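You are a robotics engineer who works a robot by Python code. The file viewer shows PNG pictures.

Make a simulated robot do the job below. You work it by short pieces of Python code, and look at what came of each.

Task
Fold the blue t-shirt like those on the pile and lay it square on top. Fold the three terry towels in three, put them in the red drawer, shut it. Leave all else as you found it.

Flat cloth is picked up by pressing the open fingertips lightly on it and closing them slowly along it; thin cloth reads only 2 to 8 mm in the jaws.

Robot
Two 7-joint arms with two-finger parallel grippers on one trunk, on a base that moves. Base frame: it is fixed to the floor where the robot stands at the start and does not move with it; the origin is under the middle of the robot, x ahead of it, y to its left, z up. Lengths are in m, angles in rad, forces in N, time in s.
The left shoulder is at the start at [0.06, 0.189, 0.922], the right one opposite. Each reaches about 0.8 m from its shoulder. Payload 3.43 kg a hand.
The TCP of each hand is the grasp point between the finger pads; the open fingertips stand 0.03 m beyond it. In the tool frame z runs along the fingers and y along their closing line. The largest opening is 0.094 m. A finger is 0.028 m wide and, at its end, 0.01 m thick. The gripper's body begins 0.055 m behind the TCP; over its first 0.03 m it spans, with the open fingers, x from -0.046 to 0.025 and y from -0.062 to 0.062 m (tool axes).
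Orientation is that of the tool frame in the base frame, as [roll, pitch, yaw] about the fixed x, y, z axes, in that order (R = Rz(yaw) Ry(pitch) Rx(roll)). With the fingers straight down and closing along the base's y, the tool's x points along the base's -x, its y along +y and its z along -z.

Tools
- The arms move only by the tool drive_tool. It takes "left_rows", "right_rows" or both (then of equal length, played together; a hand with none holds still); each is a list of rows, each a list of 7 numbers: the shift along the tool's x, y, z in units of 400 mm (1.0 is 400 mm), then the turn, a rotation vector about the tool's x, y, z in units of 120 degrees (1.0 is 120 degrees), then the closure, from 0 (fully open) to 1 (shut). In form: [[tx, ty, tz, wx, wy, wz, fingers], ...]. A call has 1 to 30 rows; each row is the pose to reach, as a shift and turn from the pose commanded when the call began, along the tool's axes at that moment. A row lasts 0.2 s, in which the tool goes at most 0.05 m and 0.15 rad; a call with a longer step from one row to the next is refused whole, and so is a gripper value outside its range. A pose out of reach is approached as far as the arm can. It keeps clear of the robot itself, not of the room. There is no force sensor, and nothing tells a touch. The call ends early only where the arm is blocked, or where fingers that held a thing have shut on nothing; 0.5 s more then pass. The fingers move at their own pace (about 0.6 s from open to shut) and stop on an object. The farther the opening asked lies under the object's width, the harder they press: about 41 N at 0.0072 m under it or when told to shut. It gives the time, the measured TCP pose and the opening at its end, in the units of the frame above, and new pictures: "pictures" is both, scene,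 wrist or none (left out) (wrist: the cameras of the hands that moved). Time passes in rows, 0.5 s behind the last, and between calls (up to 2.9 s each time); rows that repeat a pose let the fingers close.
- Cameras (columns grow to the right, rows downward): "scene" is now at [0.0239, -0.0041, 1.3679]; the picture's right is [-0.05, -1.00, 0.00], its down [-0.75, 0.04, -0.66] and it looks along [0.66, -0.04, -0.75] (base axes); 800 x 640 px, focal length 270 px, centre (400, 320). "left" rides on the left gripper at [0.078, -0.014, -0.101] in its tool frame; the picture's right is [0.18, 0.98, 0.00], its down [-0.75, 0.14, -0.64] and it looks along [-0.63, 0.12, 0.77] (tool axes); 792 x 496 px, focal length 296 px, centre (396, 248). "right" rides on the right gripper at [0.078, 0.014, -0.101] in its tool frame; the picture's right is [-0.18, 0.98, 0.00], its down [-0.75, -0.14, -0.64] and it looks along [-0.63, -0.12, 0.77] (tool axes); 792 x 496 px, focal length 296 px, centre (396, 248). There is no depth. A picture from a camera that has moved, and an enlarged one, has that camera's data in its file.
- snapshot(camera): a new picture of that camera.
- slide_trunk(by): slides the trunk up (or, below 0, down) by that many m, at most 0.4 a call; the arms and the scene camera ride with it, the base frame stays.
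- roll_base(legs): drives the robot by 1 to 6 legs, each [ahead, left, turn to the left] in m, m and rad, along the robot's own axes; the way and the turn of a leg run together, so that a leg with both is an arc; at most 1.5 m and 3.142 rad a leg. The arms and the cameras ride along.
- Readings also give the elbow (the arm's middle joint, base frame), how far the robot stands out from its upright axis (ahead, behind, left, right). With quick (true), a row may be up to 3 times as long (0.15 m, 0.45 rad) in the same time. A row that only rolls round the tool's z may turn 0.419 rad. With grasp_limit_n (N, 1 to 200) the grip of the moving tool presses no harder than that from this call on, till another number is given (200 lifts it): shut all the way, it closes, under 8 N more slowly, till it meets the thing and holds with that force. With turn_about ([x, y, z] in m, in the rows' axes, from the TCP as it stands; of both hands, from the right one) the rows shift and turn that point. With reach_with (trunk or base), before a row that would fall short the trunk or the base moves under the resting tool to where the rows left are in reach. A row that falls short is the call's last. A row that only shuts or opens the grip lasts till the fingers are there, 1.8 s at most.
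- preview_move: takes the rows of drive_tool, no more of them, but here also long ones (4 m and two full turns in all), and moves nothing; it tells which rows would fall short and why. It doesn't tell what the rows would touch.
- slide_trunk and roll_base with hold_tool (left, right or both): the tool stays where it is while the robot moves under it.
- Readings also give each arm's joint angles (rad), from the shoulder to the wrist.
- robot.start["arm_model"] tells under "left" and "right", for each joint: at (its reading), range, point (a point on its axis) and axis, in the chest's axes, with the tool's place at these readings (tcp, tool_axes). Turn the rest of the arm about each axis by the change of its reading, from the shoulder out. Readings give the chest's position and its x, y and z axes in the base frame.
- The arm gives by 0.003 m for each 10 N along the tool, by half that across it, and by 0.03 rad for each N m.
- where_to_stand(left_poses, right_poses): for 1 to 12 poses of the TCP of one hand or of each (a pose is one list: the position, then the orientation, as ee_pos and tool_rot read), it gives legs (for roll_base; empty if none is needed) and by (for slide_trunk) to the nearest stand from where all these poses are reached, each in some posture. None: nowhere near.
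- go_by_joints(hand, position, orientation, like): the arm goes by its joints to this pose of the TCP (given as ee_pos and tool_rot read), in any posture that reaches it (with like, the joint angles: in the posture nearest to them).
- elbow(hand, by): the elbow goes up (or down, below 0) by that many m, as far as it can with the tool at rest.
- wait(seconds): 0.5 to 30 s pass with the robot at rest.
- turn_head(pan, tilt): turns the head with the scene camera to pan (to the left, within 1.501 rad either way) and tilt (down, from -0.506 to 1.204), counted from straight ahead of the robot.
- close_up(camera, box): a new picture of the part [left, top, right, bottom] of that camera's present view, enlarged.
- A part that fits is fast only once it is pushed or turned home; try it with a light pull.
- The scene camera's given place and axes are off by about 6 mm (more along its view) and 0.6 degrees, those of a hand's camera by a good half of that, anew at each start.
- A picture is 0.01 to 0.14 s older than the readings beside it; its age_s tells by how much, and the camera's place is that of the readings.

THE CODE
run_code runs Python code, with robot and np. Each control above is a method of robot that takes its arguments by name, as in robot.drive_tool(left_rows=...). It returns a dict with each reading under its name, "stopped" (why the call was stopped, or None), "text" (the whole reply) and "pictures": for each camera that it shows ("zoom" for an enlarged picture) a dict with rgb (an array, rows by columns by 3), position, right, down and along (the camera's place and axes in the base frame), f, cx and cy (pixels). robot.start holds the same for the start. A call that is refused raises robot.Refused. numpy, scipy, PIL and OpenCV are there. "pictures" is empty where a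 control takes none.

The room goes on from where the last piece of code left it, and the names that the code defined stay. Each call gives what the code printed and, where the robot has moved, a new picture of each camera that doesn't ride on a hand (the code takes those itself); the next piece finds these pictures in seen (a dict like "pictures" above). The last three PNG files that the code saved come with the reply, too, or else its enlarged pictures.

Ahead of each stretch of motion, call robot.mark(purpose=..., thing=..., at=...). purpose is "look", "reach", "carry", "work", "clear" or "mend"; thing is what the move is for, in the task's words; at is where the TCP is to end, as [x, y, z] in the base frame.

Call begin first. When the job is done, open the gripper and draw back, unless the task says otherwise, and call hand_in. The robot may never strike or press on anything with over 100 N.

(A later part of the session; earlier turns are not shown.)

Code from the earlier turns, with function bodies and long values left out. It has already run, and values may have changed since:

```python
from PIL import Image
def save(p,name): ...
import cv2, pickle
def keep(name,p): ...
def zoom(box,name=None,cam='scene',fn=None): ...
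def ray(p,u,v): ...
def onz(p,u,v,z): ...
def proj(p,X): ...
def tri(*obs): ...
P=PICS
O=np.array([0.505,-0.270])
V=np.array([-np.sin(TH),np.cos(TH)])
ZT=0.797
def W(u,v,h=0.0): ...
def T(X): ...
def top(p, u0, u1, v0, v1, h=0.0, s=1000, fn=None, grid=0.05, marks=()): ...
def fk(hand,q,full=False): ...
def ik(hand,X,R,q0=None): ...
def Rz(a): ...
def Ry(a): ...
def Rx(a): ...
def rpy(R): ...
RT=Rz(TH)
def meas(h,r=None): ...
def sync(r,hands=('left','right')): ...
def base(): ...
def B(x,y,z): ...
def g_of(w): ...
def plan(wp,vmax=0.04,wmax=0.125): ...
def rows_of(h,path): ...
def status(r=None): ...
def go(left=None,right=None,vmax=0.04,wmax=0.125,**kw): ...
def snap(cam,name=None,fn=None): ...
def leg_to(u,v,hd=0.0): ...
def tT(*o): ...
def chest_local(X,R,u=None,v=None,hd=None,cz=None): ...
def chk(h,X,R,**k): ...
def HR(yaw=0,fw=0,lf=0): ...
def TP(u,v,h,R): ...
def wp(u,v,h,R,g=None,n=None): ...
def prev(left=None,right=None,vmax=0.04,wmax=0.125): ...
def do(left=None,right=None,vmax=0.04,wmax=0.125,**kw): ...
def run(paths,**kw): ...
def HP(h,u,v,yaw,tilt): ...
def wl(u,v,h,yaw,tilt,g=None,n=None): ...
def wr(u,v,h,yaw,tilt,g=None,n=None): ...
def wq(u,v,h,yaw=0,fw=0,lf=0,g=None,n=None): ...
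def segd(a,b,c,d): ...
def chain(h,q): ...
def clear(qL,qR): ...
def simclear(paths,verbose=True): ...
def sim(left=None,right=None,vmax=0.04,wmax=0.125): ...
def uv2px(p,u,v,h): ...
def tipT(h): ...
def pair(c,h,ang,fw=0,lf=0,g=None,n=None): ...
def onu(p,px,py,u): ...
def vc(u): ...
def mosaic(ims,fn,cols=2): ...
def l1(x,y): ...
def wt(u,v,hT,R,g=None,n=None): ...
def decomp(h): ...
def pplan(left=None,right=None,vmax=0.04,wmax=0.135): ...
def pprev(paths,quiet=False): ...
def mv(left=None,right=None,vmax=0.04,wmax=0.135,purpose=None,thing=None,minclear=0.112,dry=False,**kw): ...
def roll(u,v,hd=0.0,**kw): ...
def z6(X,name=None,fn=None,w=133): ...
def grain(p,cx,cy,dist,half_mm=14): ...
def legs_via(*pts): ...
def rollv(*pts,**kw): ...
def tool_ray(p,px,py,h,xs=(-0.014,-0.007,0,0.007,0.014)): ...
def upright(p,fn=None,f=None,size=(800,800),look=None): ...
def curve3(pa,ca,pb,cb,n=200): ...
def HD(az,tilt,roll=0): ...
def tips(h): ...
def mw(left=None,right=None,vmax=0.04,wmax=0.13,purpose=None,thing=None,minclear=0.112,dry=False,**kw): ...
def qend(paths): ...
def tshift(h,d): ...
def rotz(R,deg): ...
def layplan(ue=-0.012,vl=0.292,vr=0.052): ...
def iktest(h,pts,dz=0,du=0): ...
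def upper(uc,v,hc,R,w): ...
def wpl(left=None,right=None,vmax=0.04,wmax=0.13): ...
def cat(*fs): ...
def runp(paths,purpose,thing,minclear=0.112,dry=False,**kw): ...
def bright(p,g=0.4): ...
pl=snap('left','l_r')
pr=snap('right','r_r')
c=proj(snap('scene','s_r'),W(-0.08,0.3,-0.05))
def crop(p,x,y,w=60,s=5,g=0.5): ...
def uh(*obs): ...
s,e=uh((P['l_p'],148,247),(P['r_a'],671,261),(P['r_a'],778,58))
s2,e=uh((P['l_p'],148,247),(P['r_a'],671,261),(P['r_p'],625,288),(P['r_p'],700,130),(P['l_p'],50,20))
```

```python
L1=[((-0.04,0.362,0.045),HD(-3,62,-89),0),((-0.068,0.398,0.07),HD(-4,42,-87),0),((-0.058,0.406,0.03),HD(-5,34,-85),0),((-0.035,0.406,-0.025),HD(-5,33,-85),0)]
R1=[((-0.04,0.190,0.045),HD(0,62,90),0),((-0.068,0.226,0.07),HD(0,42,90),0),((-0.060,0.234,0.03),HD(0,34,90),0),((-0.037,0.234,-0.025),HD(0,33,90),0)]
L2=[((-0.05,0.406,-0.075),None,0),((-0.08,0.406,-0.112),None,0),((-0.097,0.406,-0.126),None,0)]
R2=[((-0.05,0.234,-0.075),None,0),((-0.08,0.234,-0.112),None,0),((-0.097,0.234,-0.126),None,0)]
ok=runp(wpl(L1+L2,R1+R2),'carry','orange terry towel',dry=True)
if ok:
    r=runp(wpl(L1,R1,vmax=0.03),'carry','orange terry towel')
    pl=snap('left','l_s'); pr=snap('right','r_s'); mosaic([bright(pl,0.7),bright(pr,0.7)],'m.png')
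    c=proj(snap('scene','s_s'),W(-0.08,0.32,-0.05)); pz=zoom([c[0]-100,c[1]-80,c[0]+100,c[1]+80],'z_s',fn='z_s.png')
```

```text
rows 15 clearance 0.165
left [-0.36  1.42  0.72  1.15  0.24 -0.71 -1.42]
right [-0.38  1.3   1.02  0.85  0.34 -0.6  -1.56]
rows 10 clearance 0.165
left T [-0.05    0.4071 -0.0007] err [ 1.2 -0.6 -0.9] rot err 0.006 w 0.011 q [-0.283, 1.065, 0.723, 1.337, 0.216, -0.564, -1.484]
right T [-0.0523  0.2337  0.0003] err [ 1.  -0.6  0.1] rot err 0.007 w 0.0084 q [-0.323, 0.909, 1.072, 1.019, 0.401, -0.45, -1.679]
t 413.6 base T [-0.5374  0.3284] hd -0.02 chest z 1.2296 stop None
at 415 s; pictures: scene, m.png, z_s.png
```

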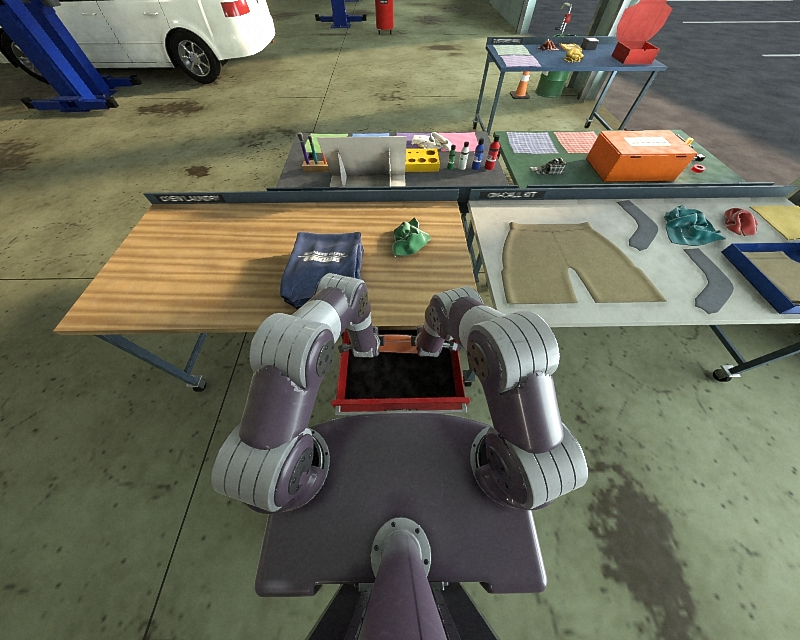

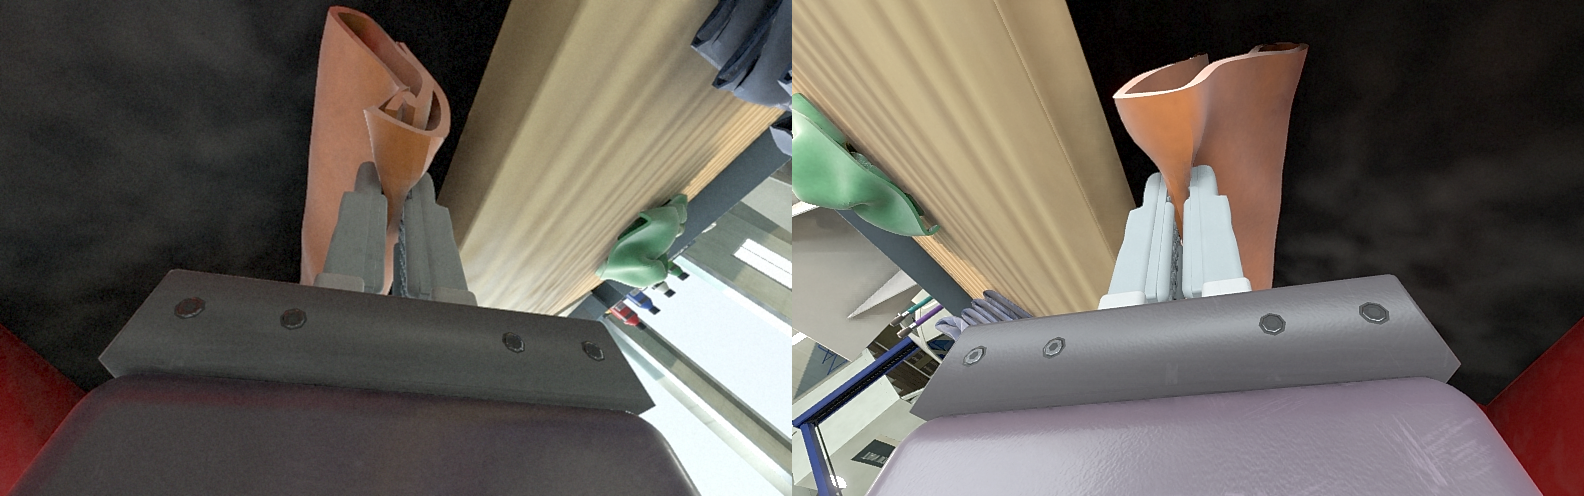

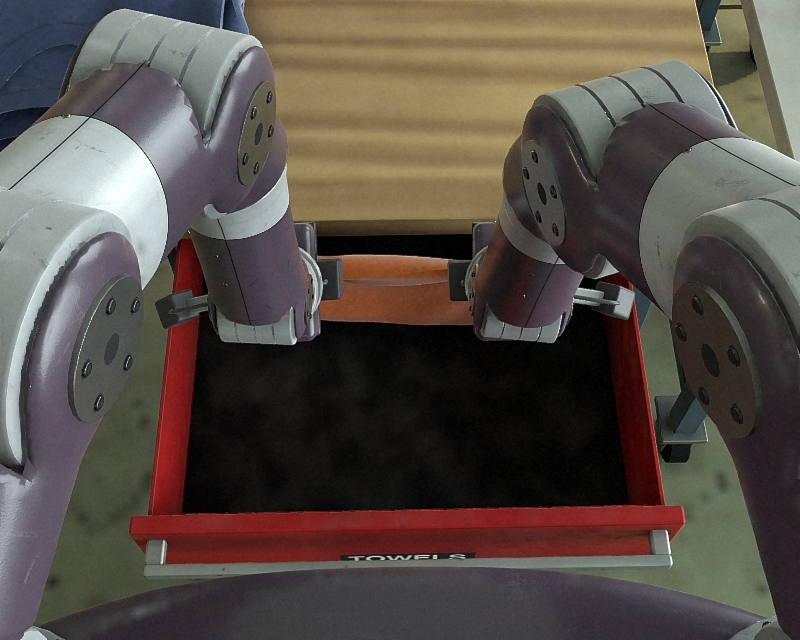

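```python
for px,h in [((157,303),0.10),((165,328),0.085),((634,292),0.10),((628,320),0.085)]: print('cam',px,np.round(T(onz(P['z_s'],*px,ZT+h)),3))
for px in [(152,510),(174,280),(665,500),(634,290),(184,510),(628,500)]: print('rim',px,np.round(T(onz(P['z_s'],*px,ZT-0.032)),3))
for px in [(184,510),(628,500),(199,330),(607,330)]: print('floor',px,np.round(T(onz(P['z_s'],*px,ZT-0.146)),3))
print(T(P['l_s']['position']),T(P['r_s']['position']))
print('end',np.round(onu(P['z_s'],400,323,-0.025),3))
```

```text
cam (157, 303) [-0.131  0.515  0.1  ]
cam (165, 328) [-0.145  0.51   0.085]
cam (634, 292) [-0.127  0.135  0.1  ]
cam (628, 320) [-0.145  0.14   0.085]
rim (152, 510) [-0.256  0.531 -0.032]
rim (174, 280) [-0.04   0.534 -0.032]
rim (665, 500) [-0.255  0.102 -0.032]
rim (634, 290) [-0.057  0.102 -0.032]
rim (184, 510) [-0.257  0.505 -0.032]
rim (628, 500) [-0.254  0.133 -0.032]
floor (184, 510) [-0.223  0.527 -0.146]
floor (628, 500) [-0.221  0.109 -0.146]
floor (199, 330) [-0.037  0.529 -0.146]
floor (607, 330) [-0.044  0.108 -0.146]
[-0.1162  0.4896  0.0724] [-0.1191  0.1558  0.077 ]
end [-0.025  0.321 -0.162]
at 415 s; pictures: none, as the robot has not moved
```

```python
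L2=[((-0.036,0.404,-0.045),None,0),((-0.055,0.401,-0.08),None,0),((-0.082,0.400,-0.112),None,0),((-0.100,0.400,-0.125),None,0)]
R2=[((-0.038,0.232,-0.045),None,0),((-0.057,0.229,-0.08),None,0),((-0.084,0.228,-0.112),None,0),((-0.102,0.228,-0.125),None,0)]
r=runp(wpl(L2,R2,vmax=0.03),'carry','orange terry towel')
pl=snap('left','l_t'); pr=snap('right','r_t'); mosaic([bright(pl,0.7),bright(pr,0.7)],'m.png')
c=proj(snap('scene','s_t'),W(-0.08,0.32,-0.1)); pz=zoom([c[0]-90,c[1]-72,c[0]+90,c[1]+72],'z_t',fn='z_t.png')
```

```text
rows 6 clearance 0.172
left T [-0.1154  0.4017 -0.1003] err [ 0.9  0.  -0.5] rot err 0.006 w 0.0106 q [-0.377, 1.381, 0.759, 1.148, 0.255, -0.721, -1.414]
right T [-0.1176  0.2279 -0.0996] err [ 0.7 -0.2  0.2] rot err 0.005 w 0.0084 q [-0.374, 1.23, 1.141, 0.78, 0.36, -0.586, -1.571]
t 419.4 base T [-0.5373  0.3283] hd -0.02 chest z 1.2259 stop None
at 420 s; pictures: scene, m.png, z_t.png
```

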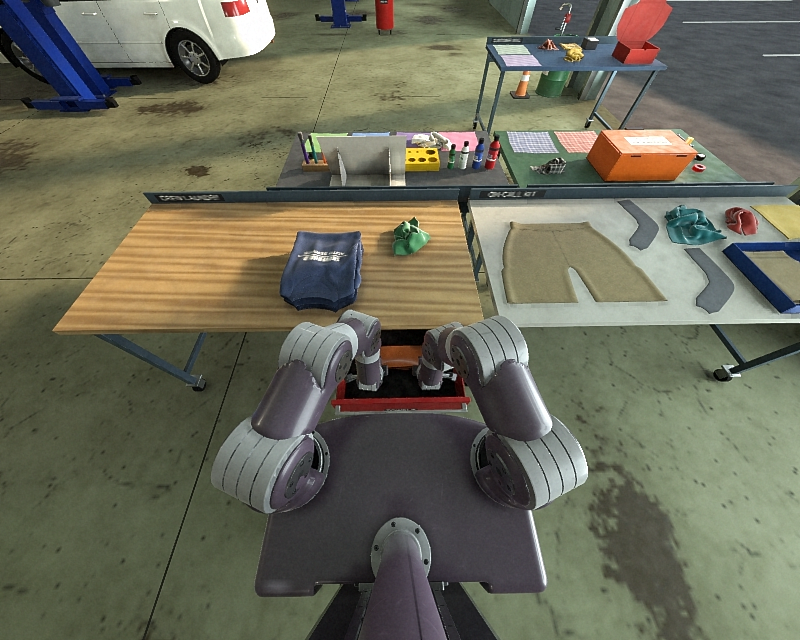

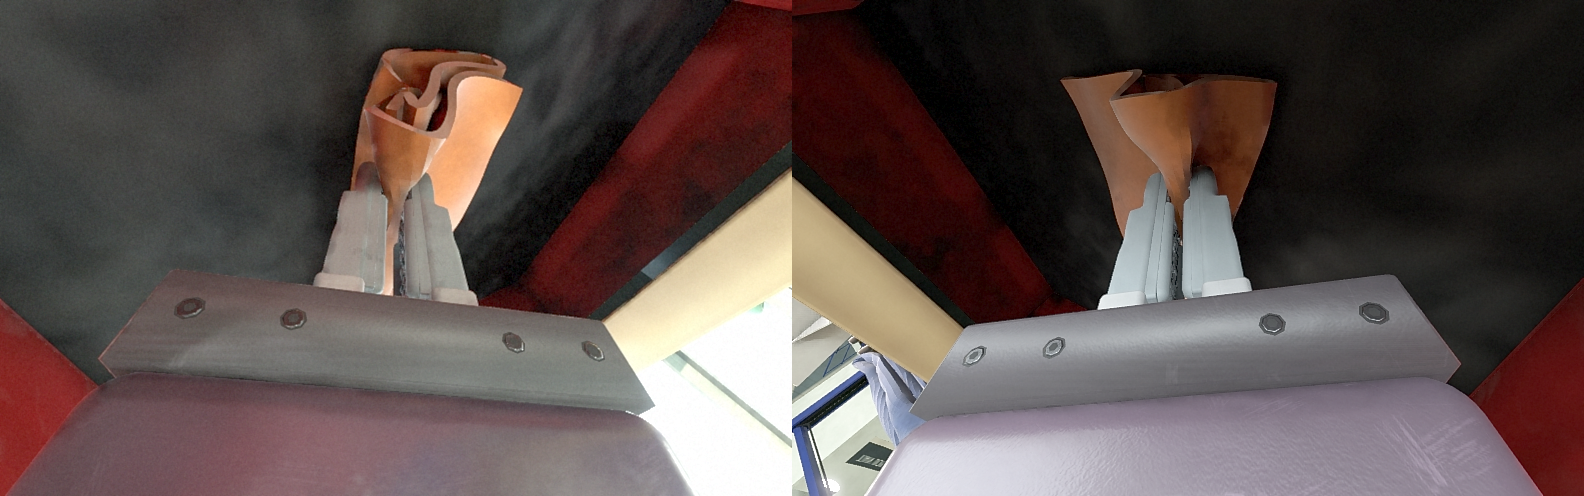

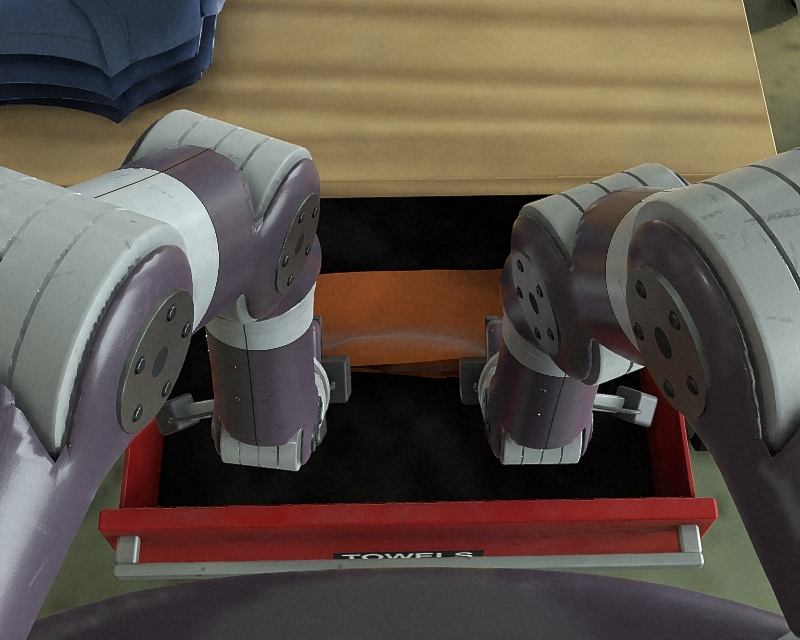

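```python
print('far',np.round(T(onz(P['z_t'],410,270,ZT-0.13)),3),'near',np.round(T(onz(P['z_t'],410,376,ZT-0.135)),3))
def onv(p,px,py,v):
    o,d=ray(p,px,py); t=(v-(o[:2]-O)@V)/(d[:2]@V); return T(o+d*t)
for px in [(505,66),(490,54),(440,50),(386,52),(372,85),(366,110),(400,128),(444,137),(452,100),(460,75),(522,89)]: print('L',px,np.round(onv(P['l_t'],*px,0.452),3))
for px in [(268,77),(349,71),(319,97),(400,78),(484,81)]: print('R',px,np.round(onv(P['r_t'],*px,0.176),3))
zl=zoom([320,20,560,170],'lz_t',cam='left'); zr=zoom([250,20,510,183],'rz_t',cam='right'); mosaic([bright(zl,0.8),bright(zr,0.6)],'m.png')
```

```text
far [-0.015  0.312 -0.13 ] near [-0.117  0.314 -0.135]
L (505, 66) [ 0.023  0.452 -0.187]
L (490, 54) [ 0.044  0.452 -0.223]
L (440, 50) [-0.019  0.452 -0.212]
L (386, 52) [-0.078  0.452 -0.187]
L (372, 85) [-0.118  0.452 -0.132]
L (366, 110) [-0.133  0.452 -0.109]
L (400, 128) [-0.129  0.452 -0.096]
L (444, 137) [-0.117  0.452 -0.089]
L (452, 100) [-0.088  0.452 -0.118]
L (460, 75) [-0.051  0.452 -0.155]
L (522, 89) [-0.019  0.452 -0.137]
R (268, 77) [ 0.056  0.176 -0.191]
R (349, 71) [-0.042  0.176 -0.179]
R (319, 97) [-0.069  0.176 -0.126]
R (400, 78) [-0.098  0.176 -0.15 ]
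R (484, 81) [-0.143  0.176 -0.135]
at 420 s; pictures: m.png
```

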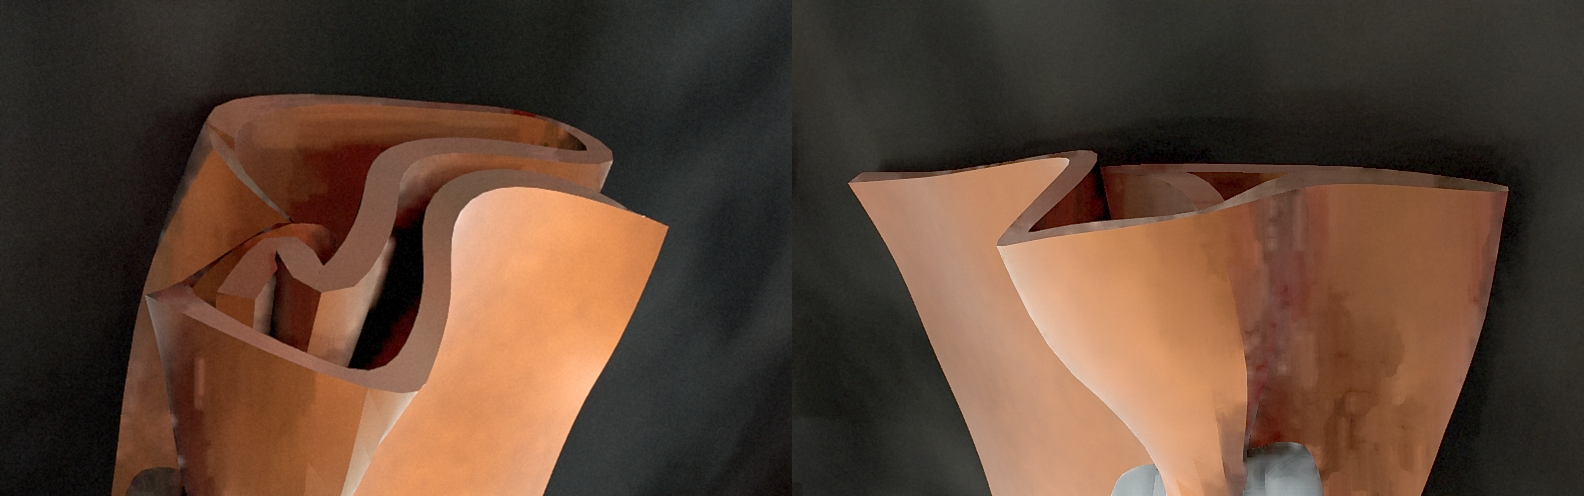

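```python
L3=[((-0.134,0.400,-0.122),HD(-10,22,-80),0,3)]; R3=[((-0.140,0.228,-0.122),HD(10,21,80),0,3)]
r=runp(wpl(L3,R3),'carry','orange terry towel')
zl=zoom([300,20,560,183],'lz_u',cam='left'); zr=zoom([250,20,510,183],'rz_u',cam='right'); mosaic([bright(zl,0.8),bright(zr,0.6)],'m.png')
c=proj(snap('scene','s_u'),W(-0.08,0.32,-0.1)); pz=zoom([c[0]-90,c[1]-72,c[0]+90,c[1]+72],'z_u',fn='z_u.png')
```

```text
rows 3 clearance 0.174
left T [-0.1439  0.4019 -0.0943] err [ 1.2 -0.3 -0.1] rot err 0.002 w 0.0106 q [-0.351, 1.29, 0.761, 1.237, 0.143, -0.532, -1.337]
right T [-0.1502  0.2252 -0.094 ] err [ 0.2 -1.  -0. ] rot err 0.006 w 0.008 q [-0.311, 1.107, 1.185, 0.867, 0.129, -0.389, -1.405]
t 420.9 base T [-0.5373  0.3283] hd -0.02 chest z 1.2259 stop None
at 421 s; pictures: scene, m.png, z_u.png
```

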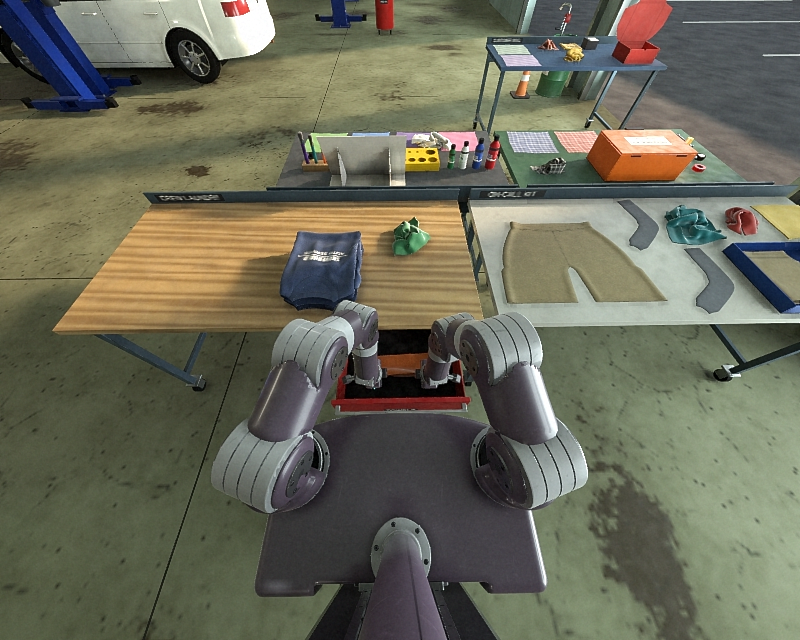

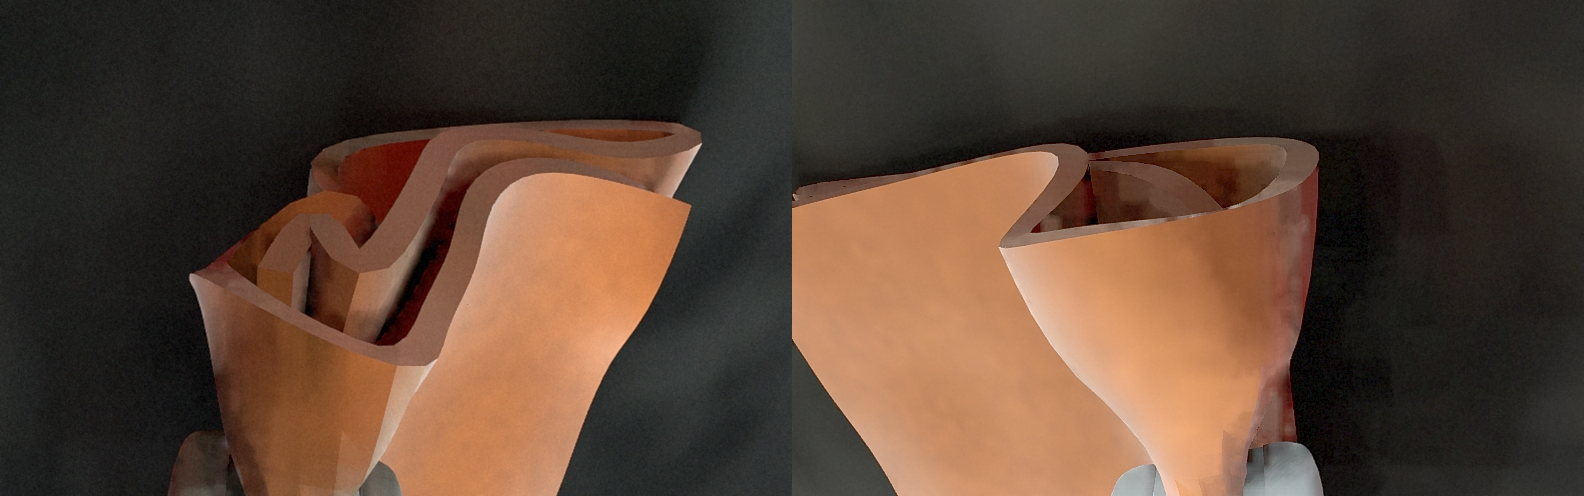

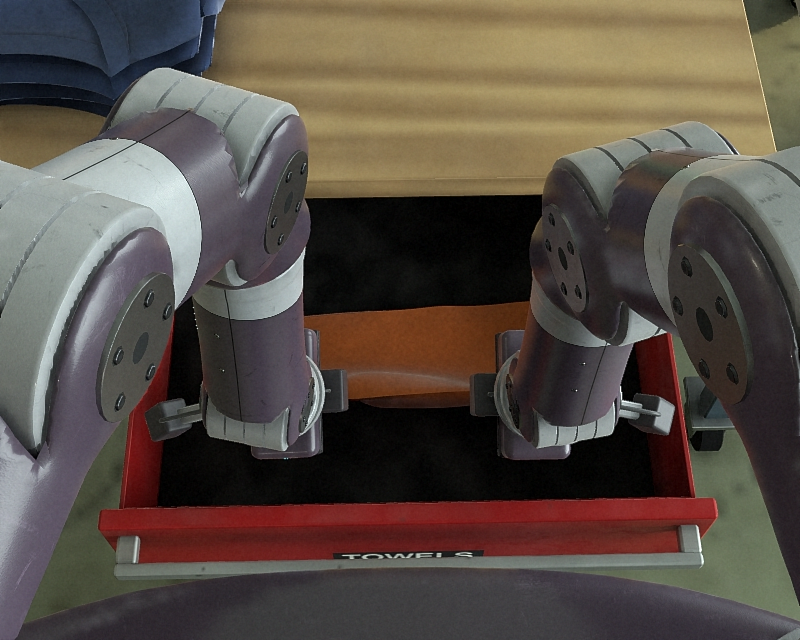

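```python
L4=[((-0.141,0.400,-0.120),None,0.034,2),((-0.150,0.400,-0.07),HD(-10,14,-80),0.04,2),((-0.135,0.405,0.02),HD(-14,14,-76),0.04),((-0.09,0.43,0.13),HP('left',-0.09,0.43,-90,18),0.04)]
R4=[((-0.146,0.228,-0.120),None,0.034,2),((-0.153,0.228,-0.07),HD(10,13,80),0.04,2),((-0.135,0.222,0.02),HD(11,14,79),0.04),((-0.09,0.19,0.13),HP('right',-0.09,0.19,90,18),0.04)]
r=runp(wpl(L4,R4),'clear','orange terry towel')
pl=snap('left','l_v'); pr=snap('right','r_v'); mosaic([bright(pl,0.7),bright(pr,0.7)],'m.png')
c=proj(snap('scene','s_v'),W(-0.08,0.32,-0.1)); pz=zoom([c[0]-90,c[1]-72,c[0]+90,c[1]+72],'z_v',fn='z_v.png')
```

```text
rows 11 clearance 0.174
left T [-0.0991  0.4316  0.1579] err [-0.2 -0.4 -0.6] rot err 0.003 w 0.0395 q [-0.197, 0.457, 0.656, 1.817, -0.026, -0.105, -1.33]
right T [-0.0999  0.1885  0.1589] err [-0.8 -0.1  0.4] rot err 0.007 w 0.0403 q [-0.159, 0.323, 0.878, 1.66, 0.211, -0.038, -1.644]
t 424.4 base T [-0.5373  0.3283] hd -0.02 chest z 1.2259 stop None
at 424 s; pictures: scene, m.png, z_v.png
```

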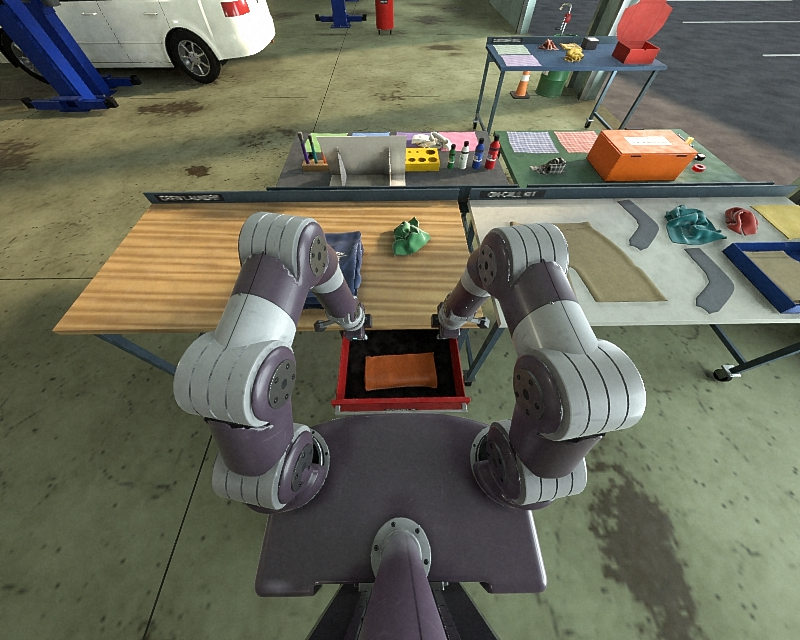

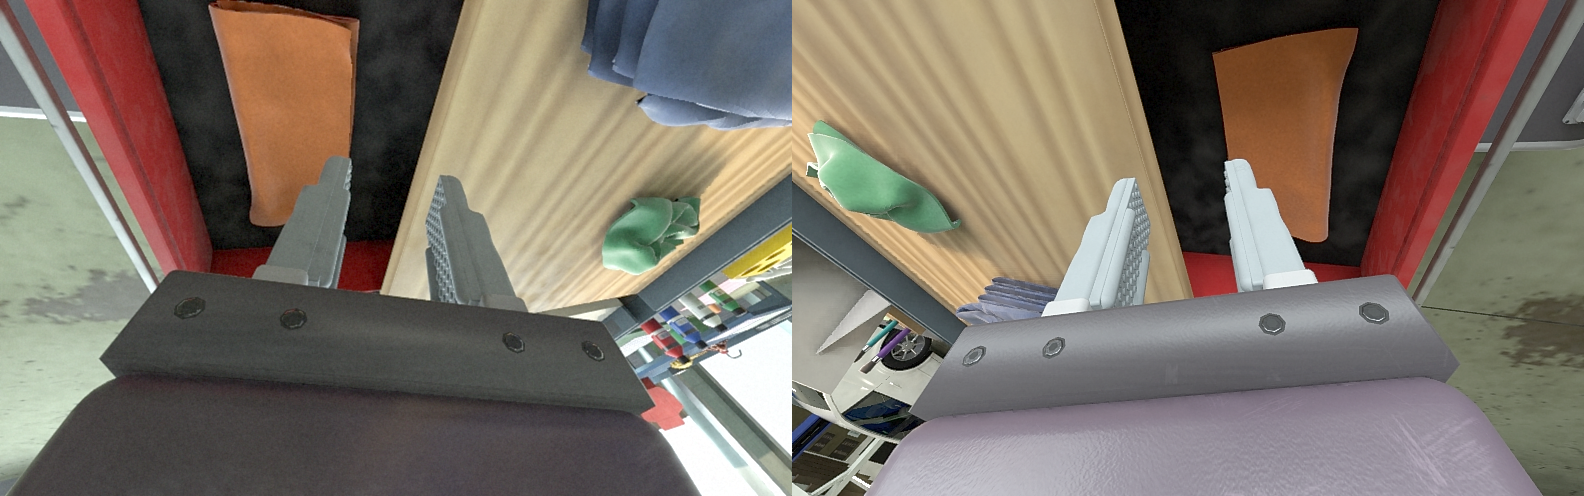

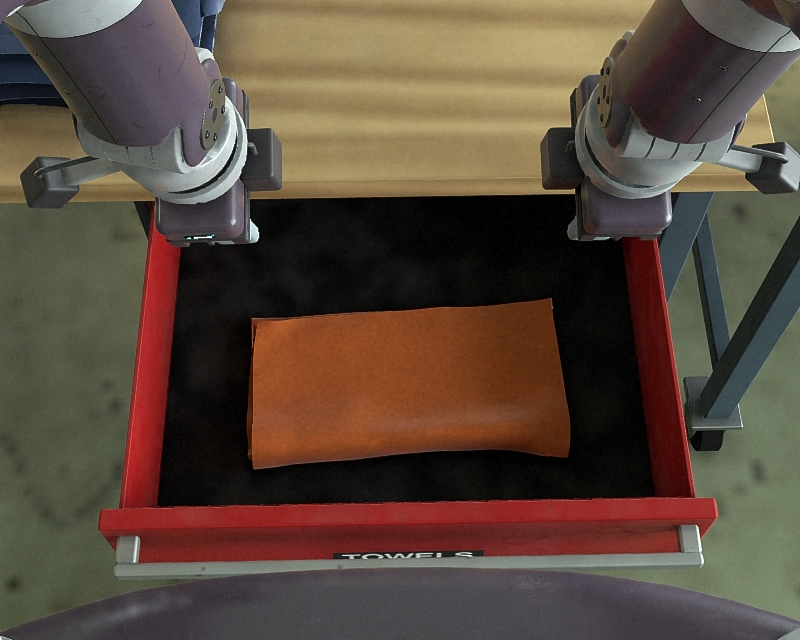

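```python
p0=robot.start['pictures']['scene']; im=np.asarray(p0['rgb']).astype(np.uint8)
Image.fromarray(cv2.resize(im,None,fx=1.6,fy=1.6,interpolation=cv2.INTER_CUBIC)).save('start.png')
print(sorted(P.keys()))
print(robot.start['text'][:1500])
```

```text
['d1', 'd2', 'gr1', 'l1', 'l2', 'l3', 'l4', 'l5', 'l_f', 'l_h', 'l_i', 'l_k', 'l_m', 'l_n', 'l_o', 'l_p', 'l_q', 'l_r', 'l_s', 'l_t', 'l_v', 'l_x', 'lz_h', 'lz_h2', 'lz_j', 'lz_k', 'lz_k2', 'lz_l', 'lz_m', 'lz_n', 'lz_t', 'lz_u', 'oc1', 'oc2', 'or1', 'pile2', 'r1', 'r2', 'r3', 'r4', 'r5', 'r_a', 'r_b', 'r_c', 'r_d', 'r_e', 'r_f', 'r_g', 'r_h', 'r_i', 'r_m', 'r_n', 'r_o', 'r_p', 'r_q', 'r_r', 'r_s', 'r_t', 'r_u', 'r_v', 'r_x', 'r_y', 'red', 'rz', 'rz_b', 'rz_c', 'rz_d', 'rz_f', 'rz_g', 'rz_j', 'rz_r', 'rz_t', 'rz_u', 'rz_v', 'rz_w', 's0', 's0a', 's0b', 's0p', 's0t', 's1', 's10', 's1a', 's1b', 's2', 's2a', 's2b', 's2c', 's2d', 's3', 's3a', 's3p', 's4', 's5', 's5z', 's6', 's7', 's8', 's9', 's_a', 's_b', 's_c', 's_d', 's_e', 's_f', 's_g', 's_h', 's_i', 's_j', 's_k', 's_l', 's_m', 's_n', 's_o', 's_p', 's_q', 's_r', 's_s', 's_t', 's_u', 's_v', 's_x', 'sh1', 'sh2', 'teal', 'teal2', 'u_k', 'u_m', 'u_o', 'u_p', 'u_q', 'u_r', 'u_s', 'u_t', 'u_u', 'u_v', 'yel', 'z', 'z2', 'z3', 'z4', 'z_a', 'z_b', 'z_c', 'z_d', 'z_e', 'z_f', 'z_g', 'z_h', 'z_i', 'z_j', 'z_k', 'z_l', 'z_m', 'z_n', 'z_o', 'z_p', 'z_q', 'z_r', 'z_s', 'z_t', 'z_u', 'z_v', 'z_w', 'z_x', 'z_y']
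time: 0.0
left_ee_pos: [0.5105, 0.2133, 0.8168]
left_tool_rot: [-3.138, -0.009, 3.14]
left_width: 0.0939
left_joint angles: [0.054, 0.506, 0.251, 1.435, 0.002, 0.958, -0.059]
left_elbow: [0.271, 0.1998, 1.1522]
right_ee_pos: [0.3278, -0.1171, 0.8648]
right_tool_rot: [3.14, -0.004, -3.137]
right_width: 0.0939
right_joint angles: [-0.262, -0.065, 0.26, 2.124, 0.003, 0.824, 0.253]
right_elbow: [0.113, -0.1748, 1.229]
trunk travel left (down, up): [-0.494, 0.496]
robot x, y, heading: [-0.0006, -0.0019, -0.002]
stands out: [0.56, 0.23, 0.28, 0.27]
chest position: [0.0013, 0.0002, 0.9213]
chest axes: [[1.0, 0.0, -0.0014], [0.0, 1.0, -0.0002], [0.0014, 0.0002, 1.0]]
head pan, tilt: [-0.054, 0.848]
at 424 s; pictures: start.png
```

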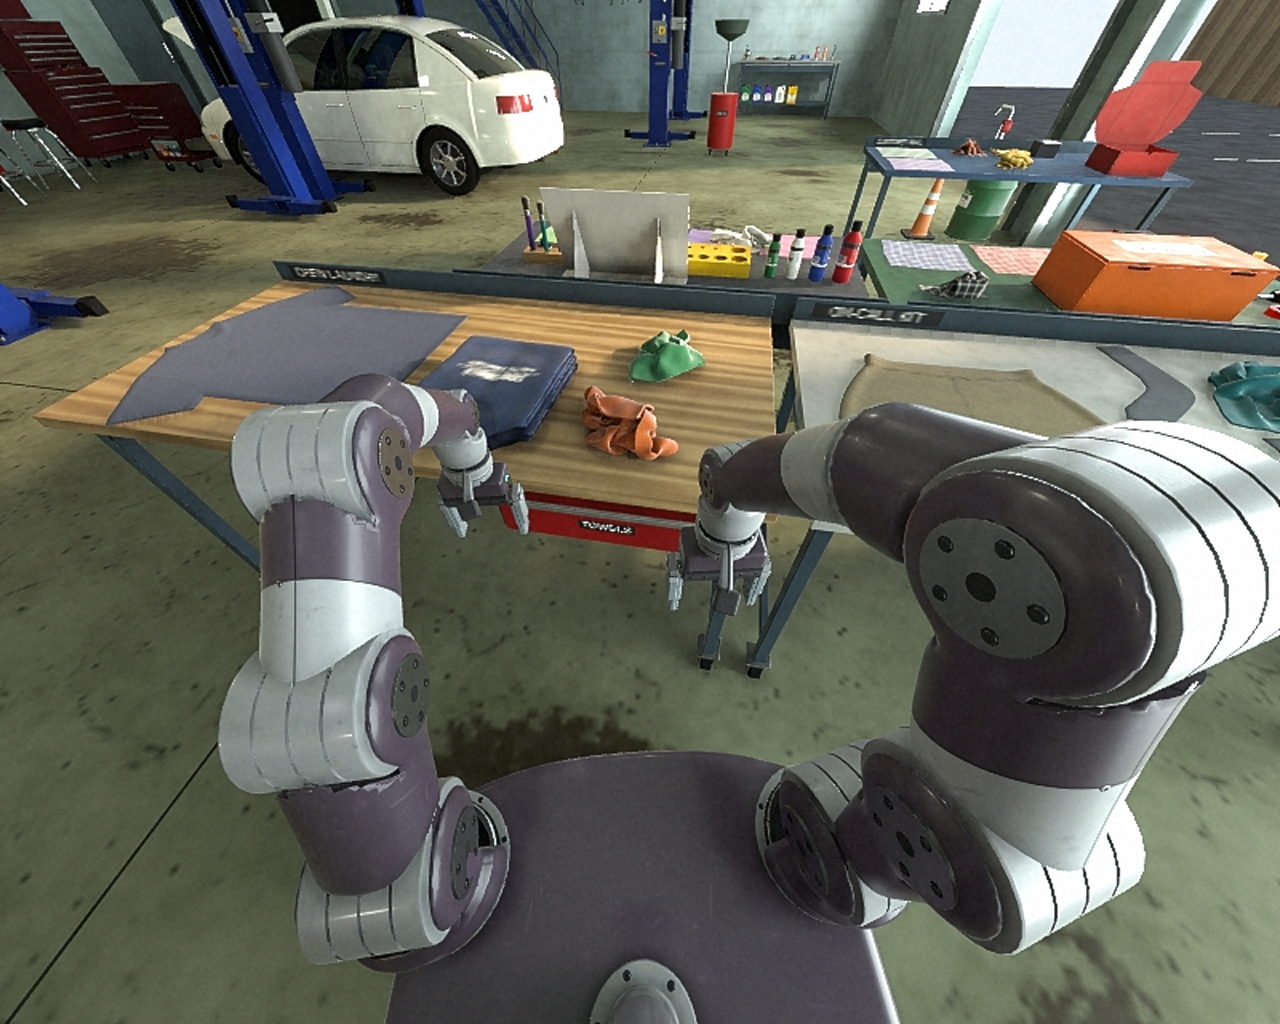

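```python
c=proj(snap('scene'),W(0.47,0.25,0.03)); g1=zoom([c[0]-40,c[1]-32,c[0]+40,c[1]+32],'g1',fn='g1.png')
pl=snap('left'); c=proj(pl,W(0.47,0.25,0.03)); gl=zoom([c[0]-70,c[1]-50,c[0]+70,c[1]+50],'gl1',cam='left'); P['ugl1']=upright(gl,'ugl1.png',f=1700,look=W(0.47,0.25,0.03),size=(800,500))
pr=snap('right'); c=proj(pr,W(0.47,0.25,0.03)); gr=zoom([c[0]-100,c[1]-70,c[0]+100,c[1]+70],'gr1',cam='right'); P['ugr1']=upright(gr,'ugr1.png',f=1700,look=W(0.47,0.25,0.03),size=(800,500))
```

```text
Traceback (most recent call last):
  File "code187", line 3, in <module>
    pr=snap('right'); c=proj(pr,W(0.47,0.25,0.03)); gr=zoom([c[0]-100,c[1]-70,c[0]+100,c[1]+70],'gr1',cam='right'); P['ugr1']=upright(gr,'ugr1.png',f=1700,look=W(0.47,0.25,0.03),size=(800,500))
                                                       ~~~~^^^^^^^^^^^^^^^^^^^^^^^^^^^^^^^^^^^^^^^^^^^^^^^^^^^^^^^
  File "code4", line 7, in zoom
    p=robot.close_up(camera=cam,box=[int(b) for b in box])['pictures']['zoom']
      ~~~~~~~~~~~~~~^^^^^^^^^^^^^^^^^^^^^^^^^^^^^^^^^^^^^^
Refused: -21 is not a number from 0 to 792
at 424 s; pictures: g1.png, ugl1.png
```

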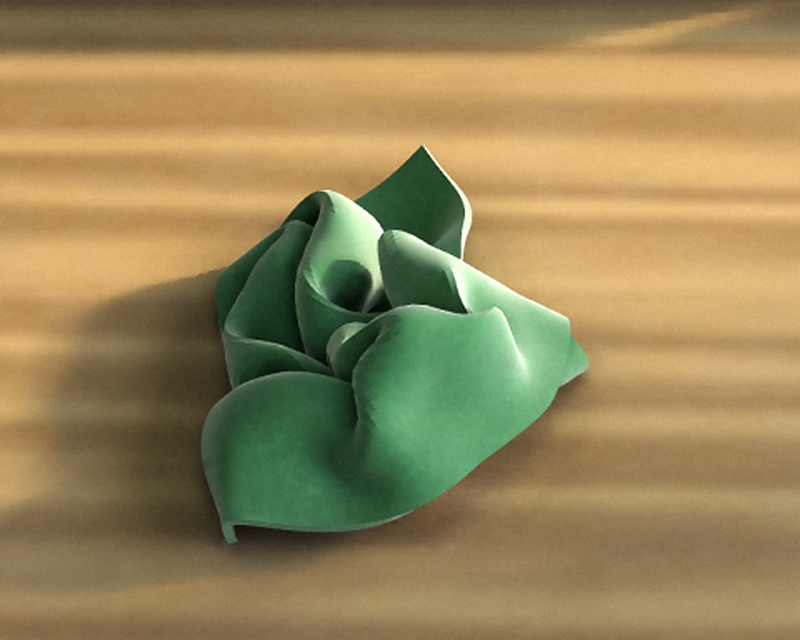

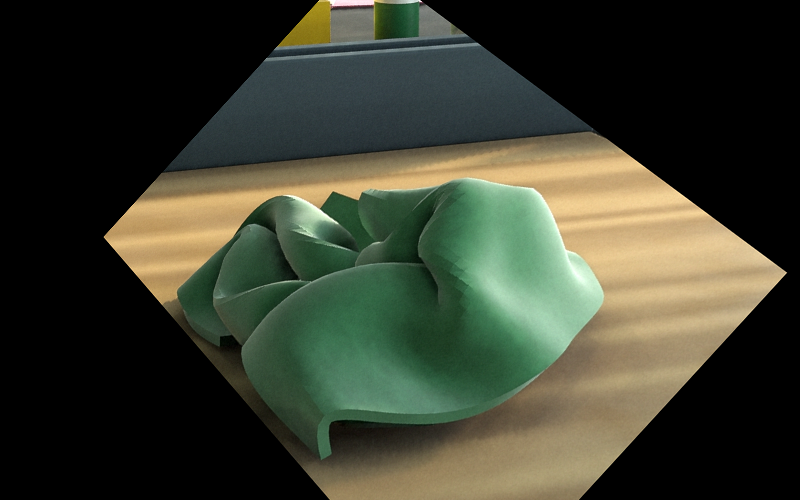

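```python
def zoomat(cam,X,w,name=None,fn=None,asp=None):
    p=snap(cam); c=proj(p,X); H,Wd=p['rgb'].shape[:2]; h=w*(asp or H/Wd)
    x0=np.clip(c[0]-w/2,0,Wd-w); y0=np.clip(c[1]-h/2,0,H-h)
    return zoom([x0,y0,x0+w,y0+h],name,cam,fn)
gr=zoomat('right',W(0.47,0.25,0.03),200,'gr1'); P['ugr1']=upright(gr,'ugr1.png',f=1700,look=W(0.47,0.25,0.03),size=(800,500))
robot.mark(purpose='reach',thing='green terry towel',at=[float(x) for x in W(0.17,0.39,0.16)])
r=roll(-0.275,0.285,0.0)
g2=zoomat('scene',W(0.47,0.25,0.03),100,'g2','g2.png')
gr=zoomat('right',W(0.47,0.25,0.03),300,'gr2'); P['ugr2']=upright(gr,'ugr2.png',f=1100,look=W(0.47,0.25,0.03),size=(800,500))
```

```text
left T [0.1655 0.4003 0.1579] err [0. 0. 0.] rot err 0.000 w 0.0395 q [-0.195, 0.456, 0.654, 1.817, -0.028, -0.105, -1.33]
right T [0.1705 0.1574 0.1581] err [0. 0. 0.] rot err 0.000 w 0.0403 q [-0.161, 0.325, 0.876, 1.662, 0.213, -0.038, -1.644]
t 426.9 base T [-0.2715  0.2844] hd 0.003 chest z 1.226 stop None
at 427 s; pictures: scene, ugr1.png, g2.png, ugr2.png
```

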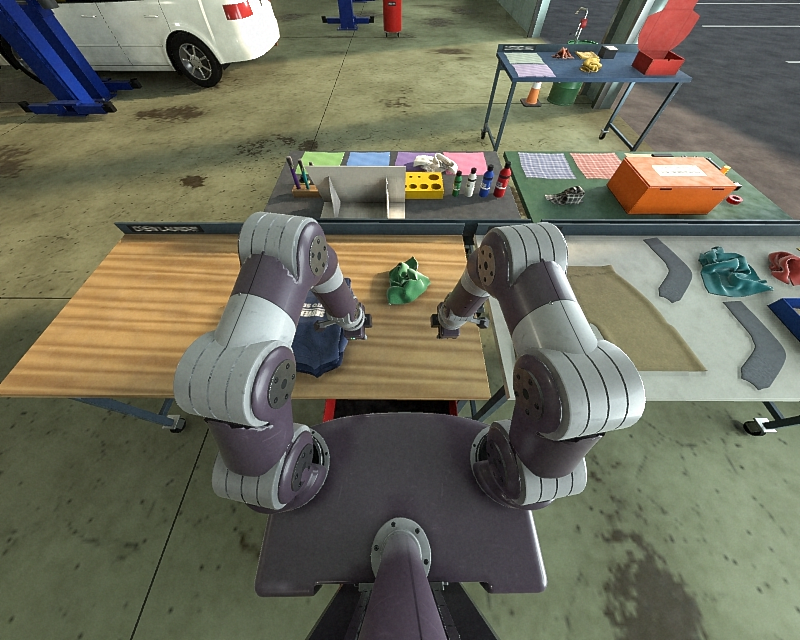

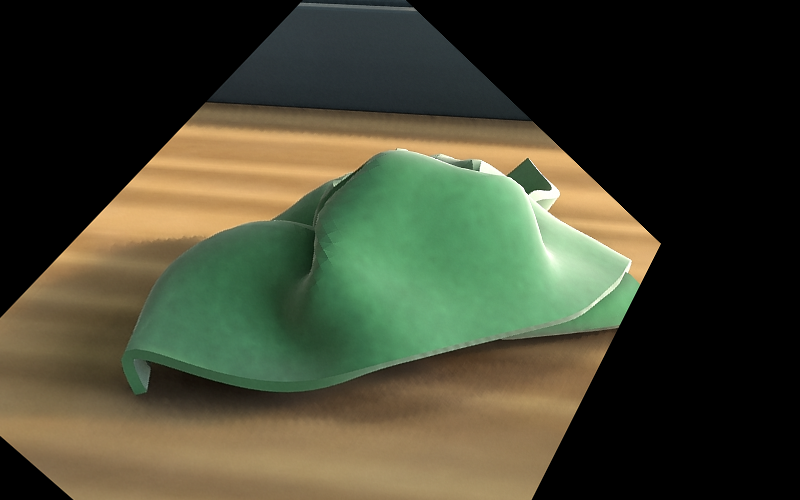

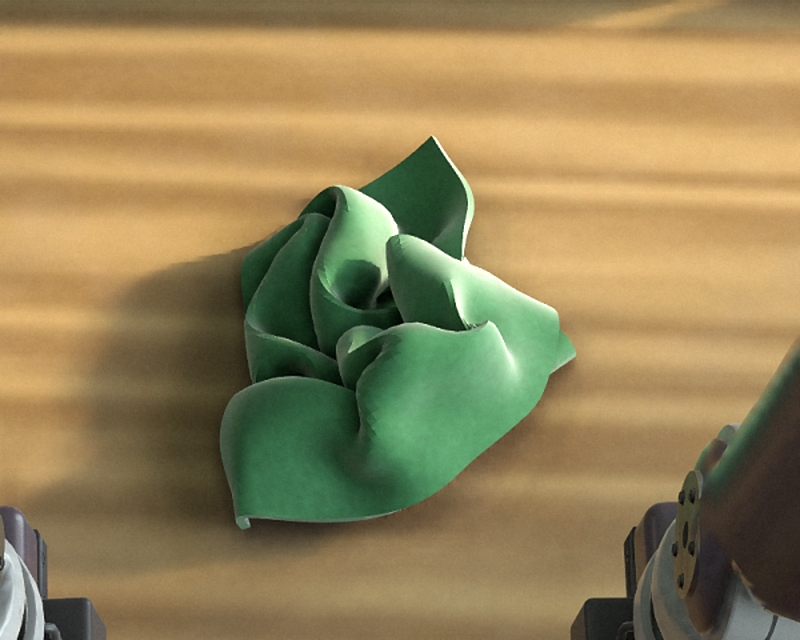

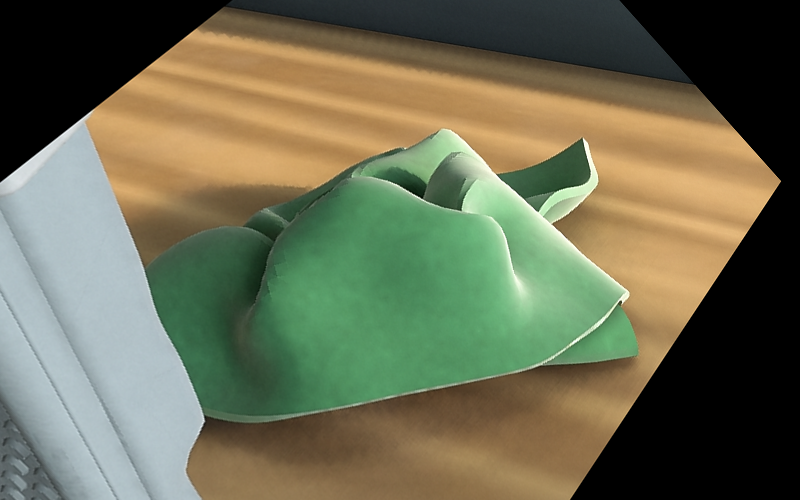

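```python
print('A tip',tT((P['g2'],245,527),(P['ugr1'],141,392),(P['ugl1'],325,457)))
print('A bend',tT((P['g2'],238,517),(P['ugr1'],130,353),(P['ugl1'],325,417)))
print('B',tT((P['g2'],576,353),(P['ugr2'],637,355),(P['g1'],590,365)))
print('fold',tT((P['g2'],558,312),(P['ugr2'],628,293),(P['g1'],569,320)))
print('near edge'); e1=curve3(P['ugr1'],[(160,358),(200,370),(250,382),(300,385),(360,370),(430,352),(500,338),(570,317),(600,300),(625,270)],P['g2'],[(238,517),(280,519),(330,520),(380,516),(420,503),(450,478),(490,447),(525,418),(545,388),(556,360),(560,335),(558,310)])
print('B edge',[np.round(T(onz(P['ugr2'],*q,ZT+0.004)),3) for q in [(637,355),(590,361),(545,365),(632,325),(622,305)]])
print('left edge'); e2=curve3(P['ugl1'],[(300,435),(270,403),(245,365),(250,325),(285,295)],P['g2'],[(238,520),(232,490),(222,450),(220,420),(232,395),(260,381),(300,376)])
zb=zoomat('right',W(0.47,0.17,0.015),100,'grb'); P['ugrb']=upright(zb,'ugrb.png',f=2600,look=W(0.47,0.175,0.015),size=(700,500))
```

```text
A tip (array([ 0.368 ,  0.3247, -0.0011]), [0.0048, 0.0076, 0.0052])
A bend (array([0.3623, 0.3265, 0.016 ]), [0.0058, 0.0081, 0.0047])
B (array([ 0.488 ,  0.1586, -0.0066]), [0.0038, 0.0053, 0.003])
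fold (array([0.4999, 0.1688, 0.0117]), [0.0037, 0.0066, 0.0038])
near edge
(160, 358) [295. 519.] [0.349 0.304 0.028] 0.0004
(200, 370) [321. 520.] [0.353 0.291 0.024] 0.0
(250, 382) [354. 518.] [0.357 0.276 0.019] 0.0001
(300, 385) [388. 513.] [0.361 0.259 0.018] 0.0002
(360, 370) [428. 496.] [0.368 0.24  0.022] 0.0003
(430, 352) [467. 465.] [0.387 0.22  0.023] 0.0004
(500, 338) [508. 432.] [0.408 0.199 0.022] 0.0002
(570, 317) [547. 382.] [0.442 0.179 0.019] 0.0003
(600, 300) [559. 343.] [0.471 0.171 0.015] 0.0001
(625, 270) [558. 310.] [0.491 0.167 0.02 ] 0.0074
B edge [array([0.48 , 0.153, 0.004]), array([0.468, 0.167, 0.004]), array([0.457, 0.182, 0.004]), array([0.499, 0.161, 0.004]), array([0.512, 0.169, 0.004])]
left edge
(300, 435) [238. 520.] [0.367 0.332 0.004] 0.0002
(270, 403) [230. 482.] [0.386 0.337 0.009] 0.0001
(245, 365) [268. 380.] [ 0.465  0.32  -0.008] 0.0001
(250, 325) [221. 434.] [0.395 0.34  0.036] 0.0
(285, 295) [278. 379.] [0.433 0.314 0.031] 0.0001
at 427 s; pictures: ugrb.png
```

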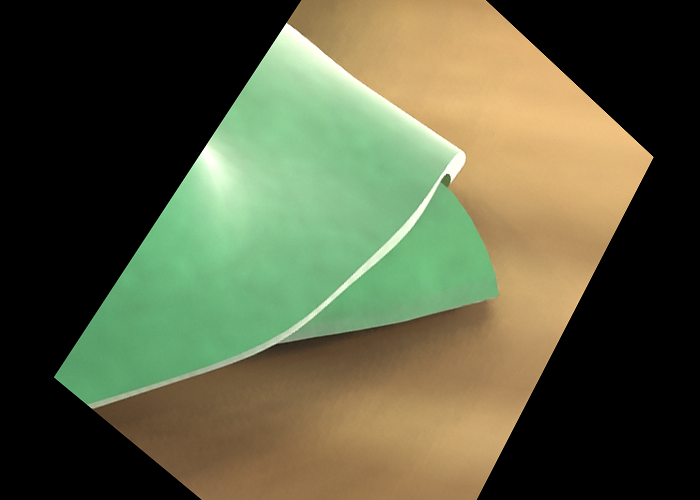

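```python
RLa=HD(-3,60,-90)
pa=cat(lambda:pplan([(0.24,0.345,0.09,-95,40,0.045)],[(0.25,0.14,0.11,92,35,0.04)]),
       lambda:wpl([((0.325,0.308,0.042),RLa,0.045)],[((0.32,0.115,0.09),HD(8,48,90),0.04)]))
r=runp(pa,'reach','green terry towel')
pl=snap('left','l_a','l_a.png'); zl=zoom([270,60,530,223],'lz_a',cam='left',fn='lz_a.png')
gr=zoomat('right',W(0.47,0.22,0.03),400,'gr3'); P['ugr3']=upright(gr,'ugr3.png',f=800,look=W(0.46,0.22,0.03),size=(800,500))
```

```text
rows 7 clearance 0.204
left T [0.3005 0.3096 0.0576] err [ 1.4 -0.1  0.6] rot err 0.002 w 0.0456 q [-0.44, 1.134, 0.695, 1.148, 0.426, -0.899, -1.649]
right T [0.2993 0.1111 0.1106] err [ 1.2 -1.1  0.5] rot err 0.004 w 0.0403 q [0.019, 0.67, 1.014, 1.197, -0.199, -0.585, -1.504]
t 429.3 base T [-0.2715  0.2844] hd 0.003 chest z 1.226 stop None
at 429 s; pictures: scene, l_a.png, lz_a.png, ugr3.png
```

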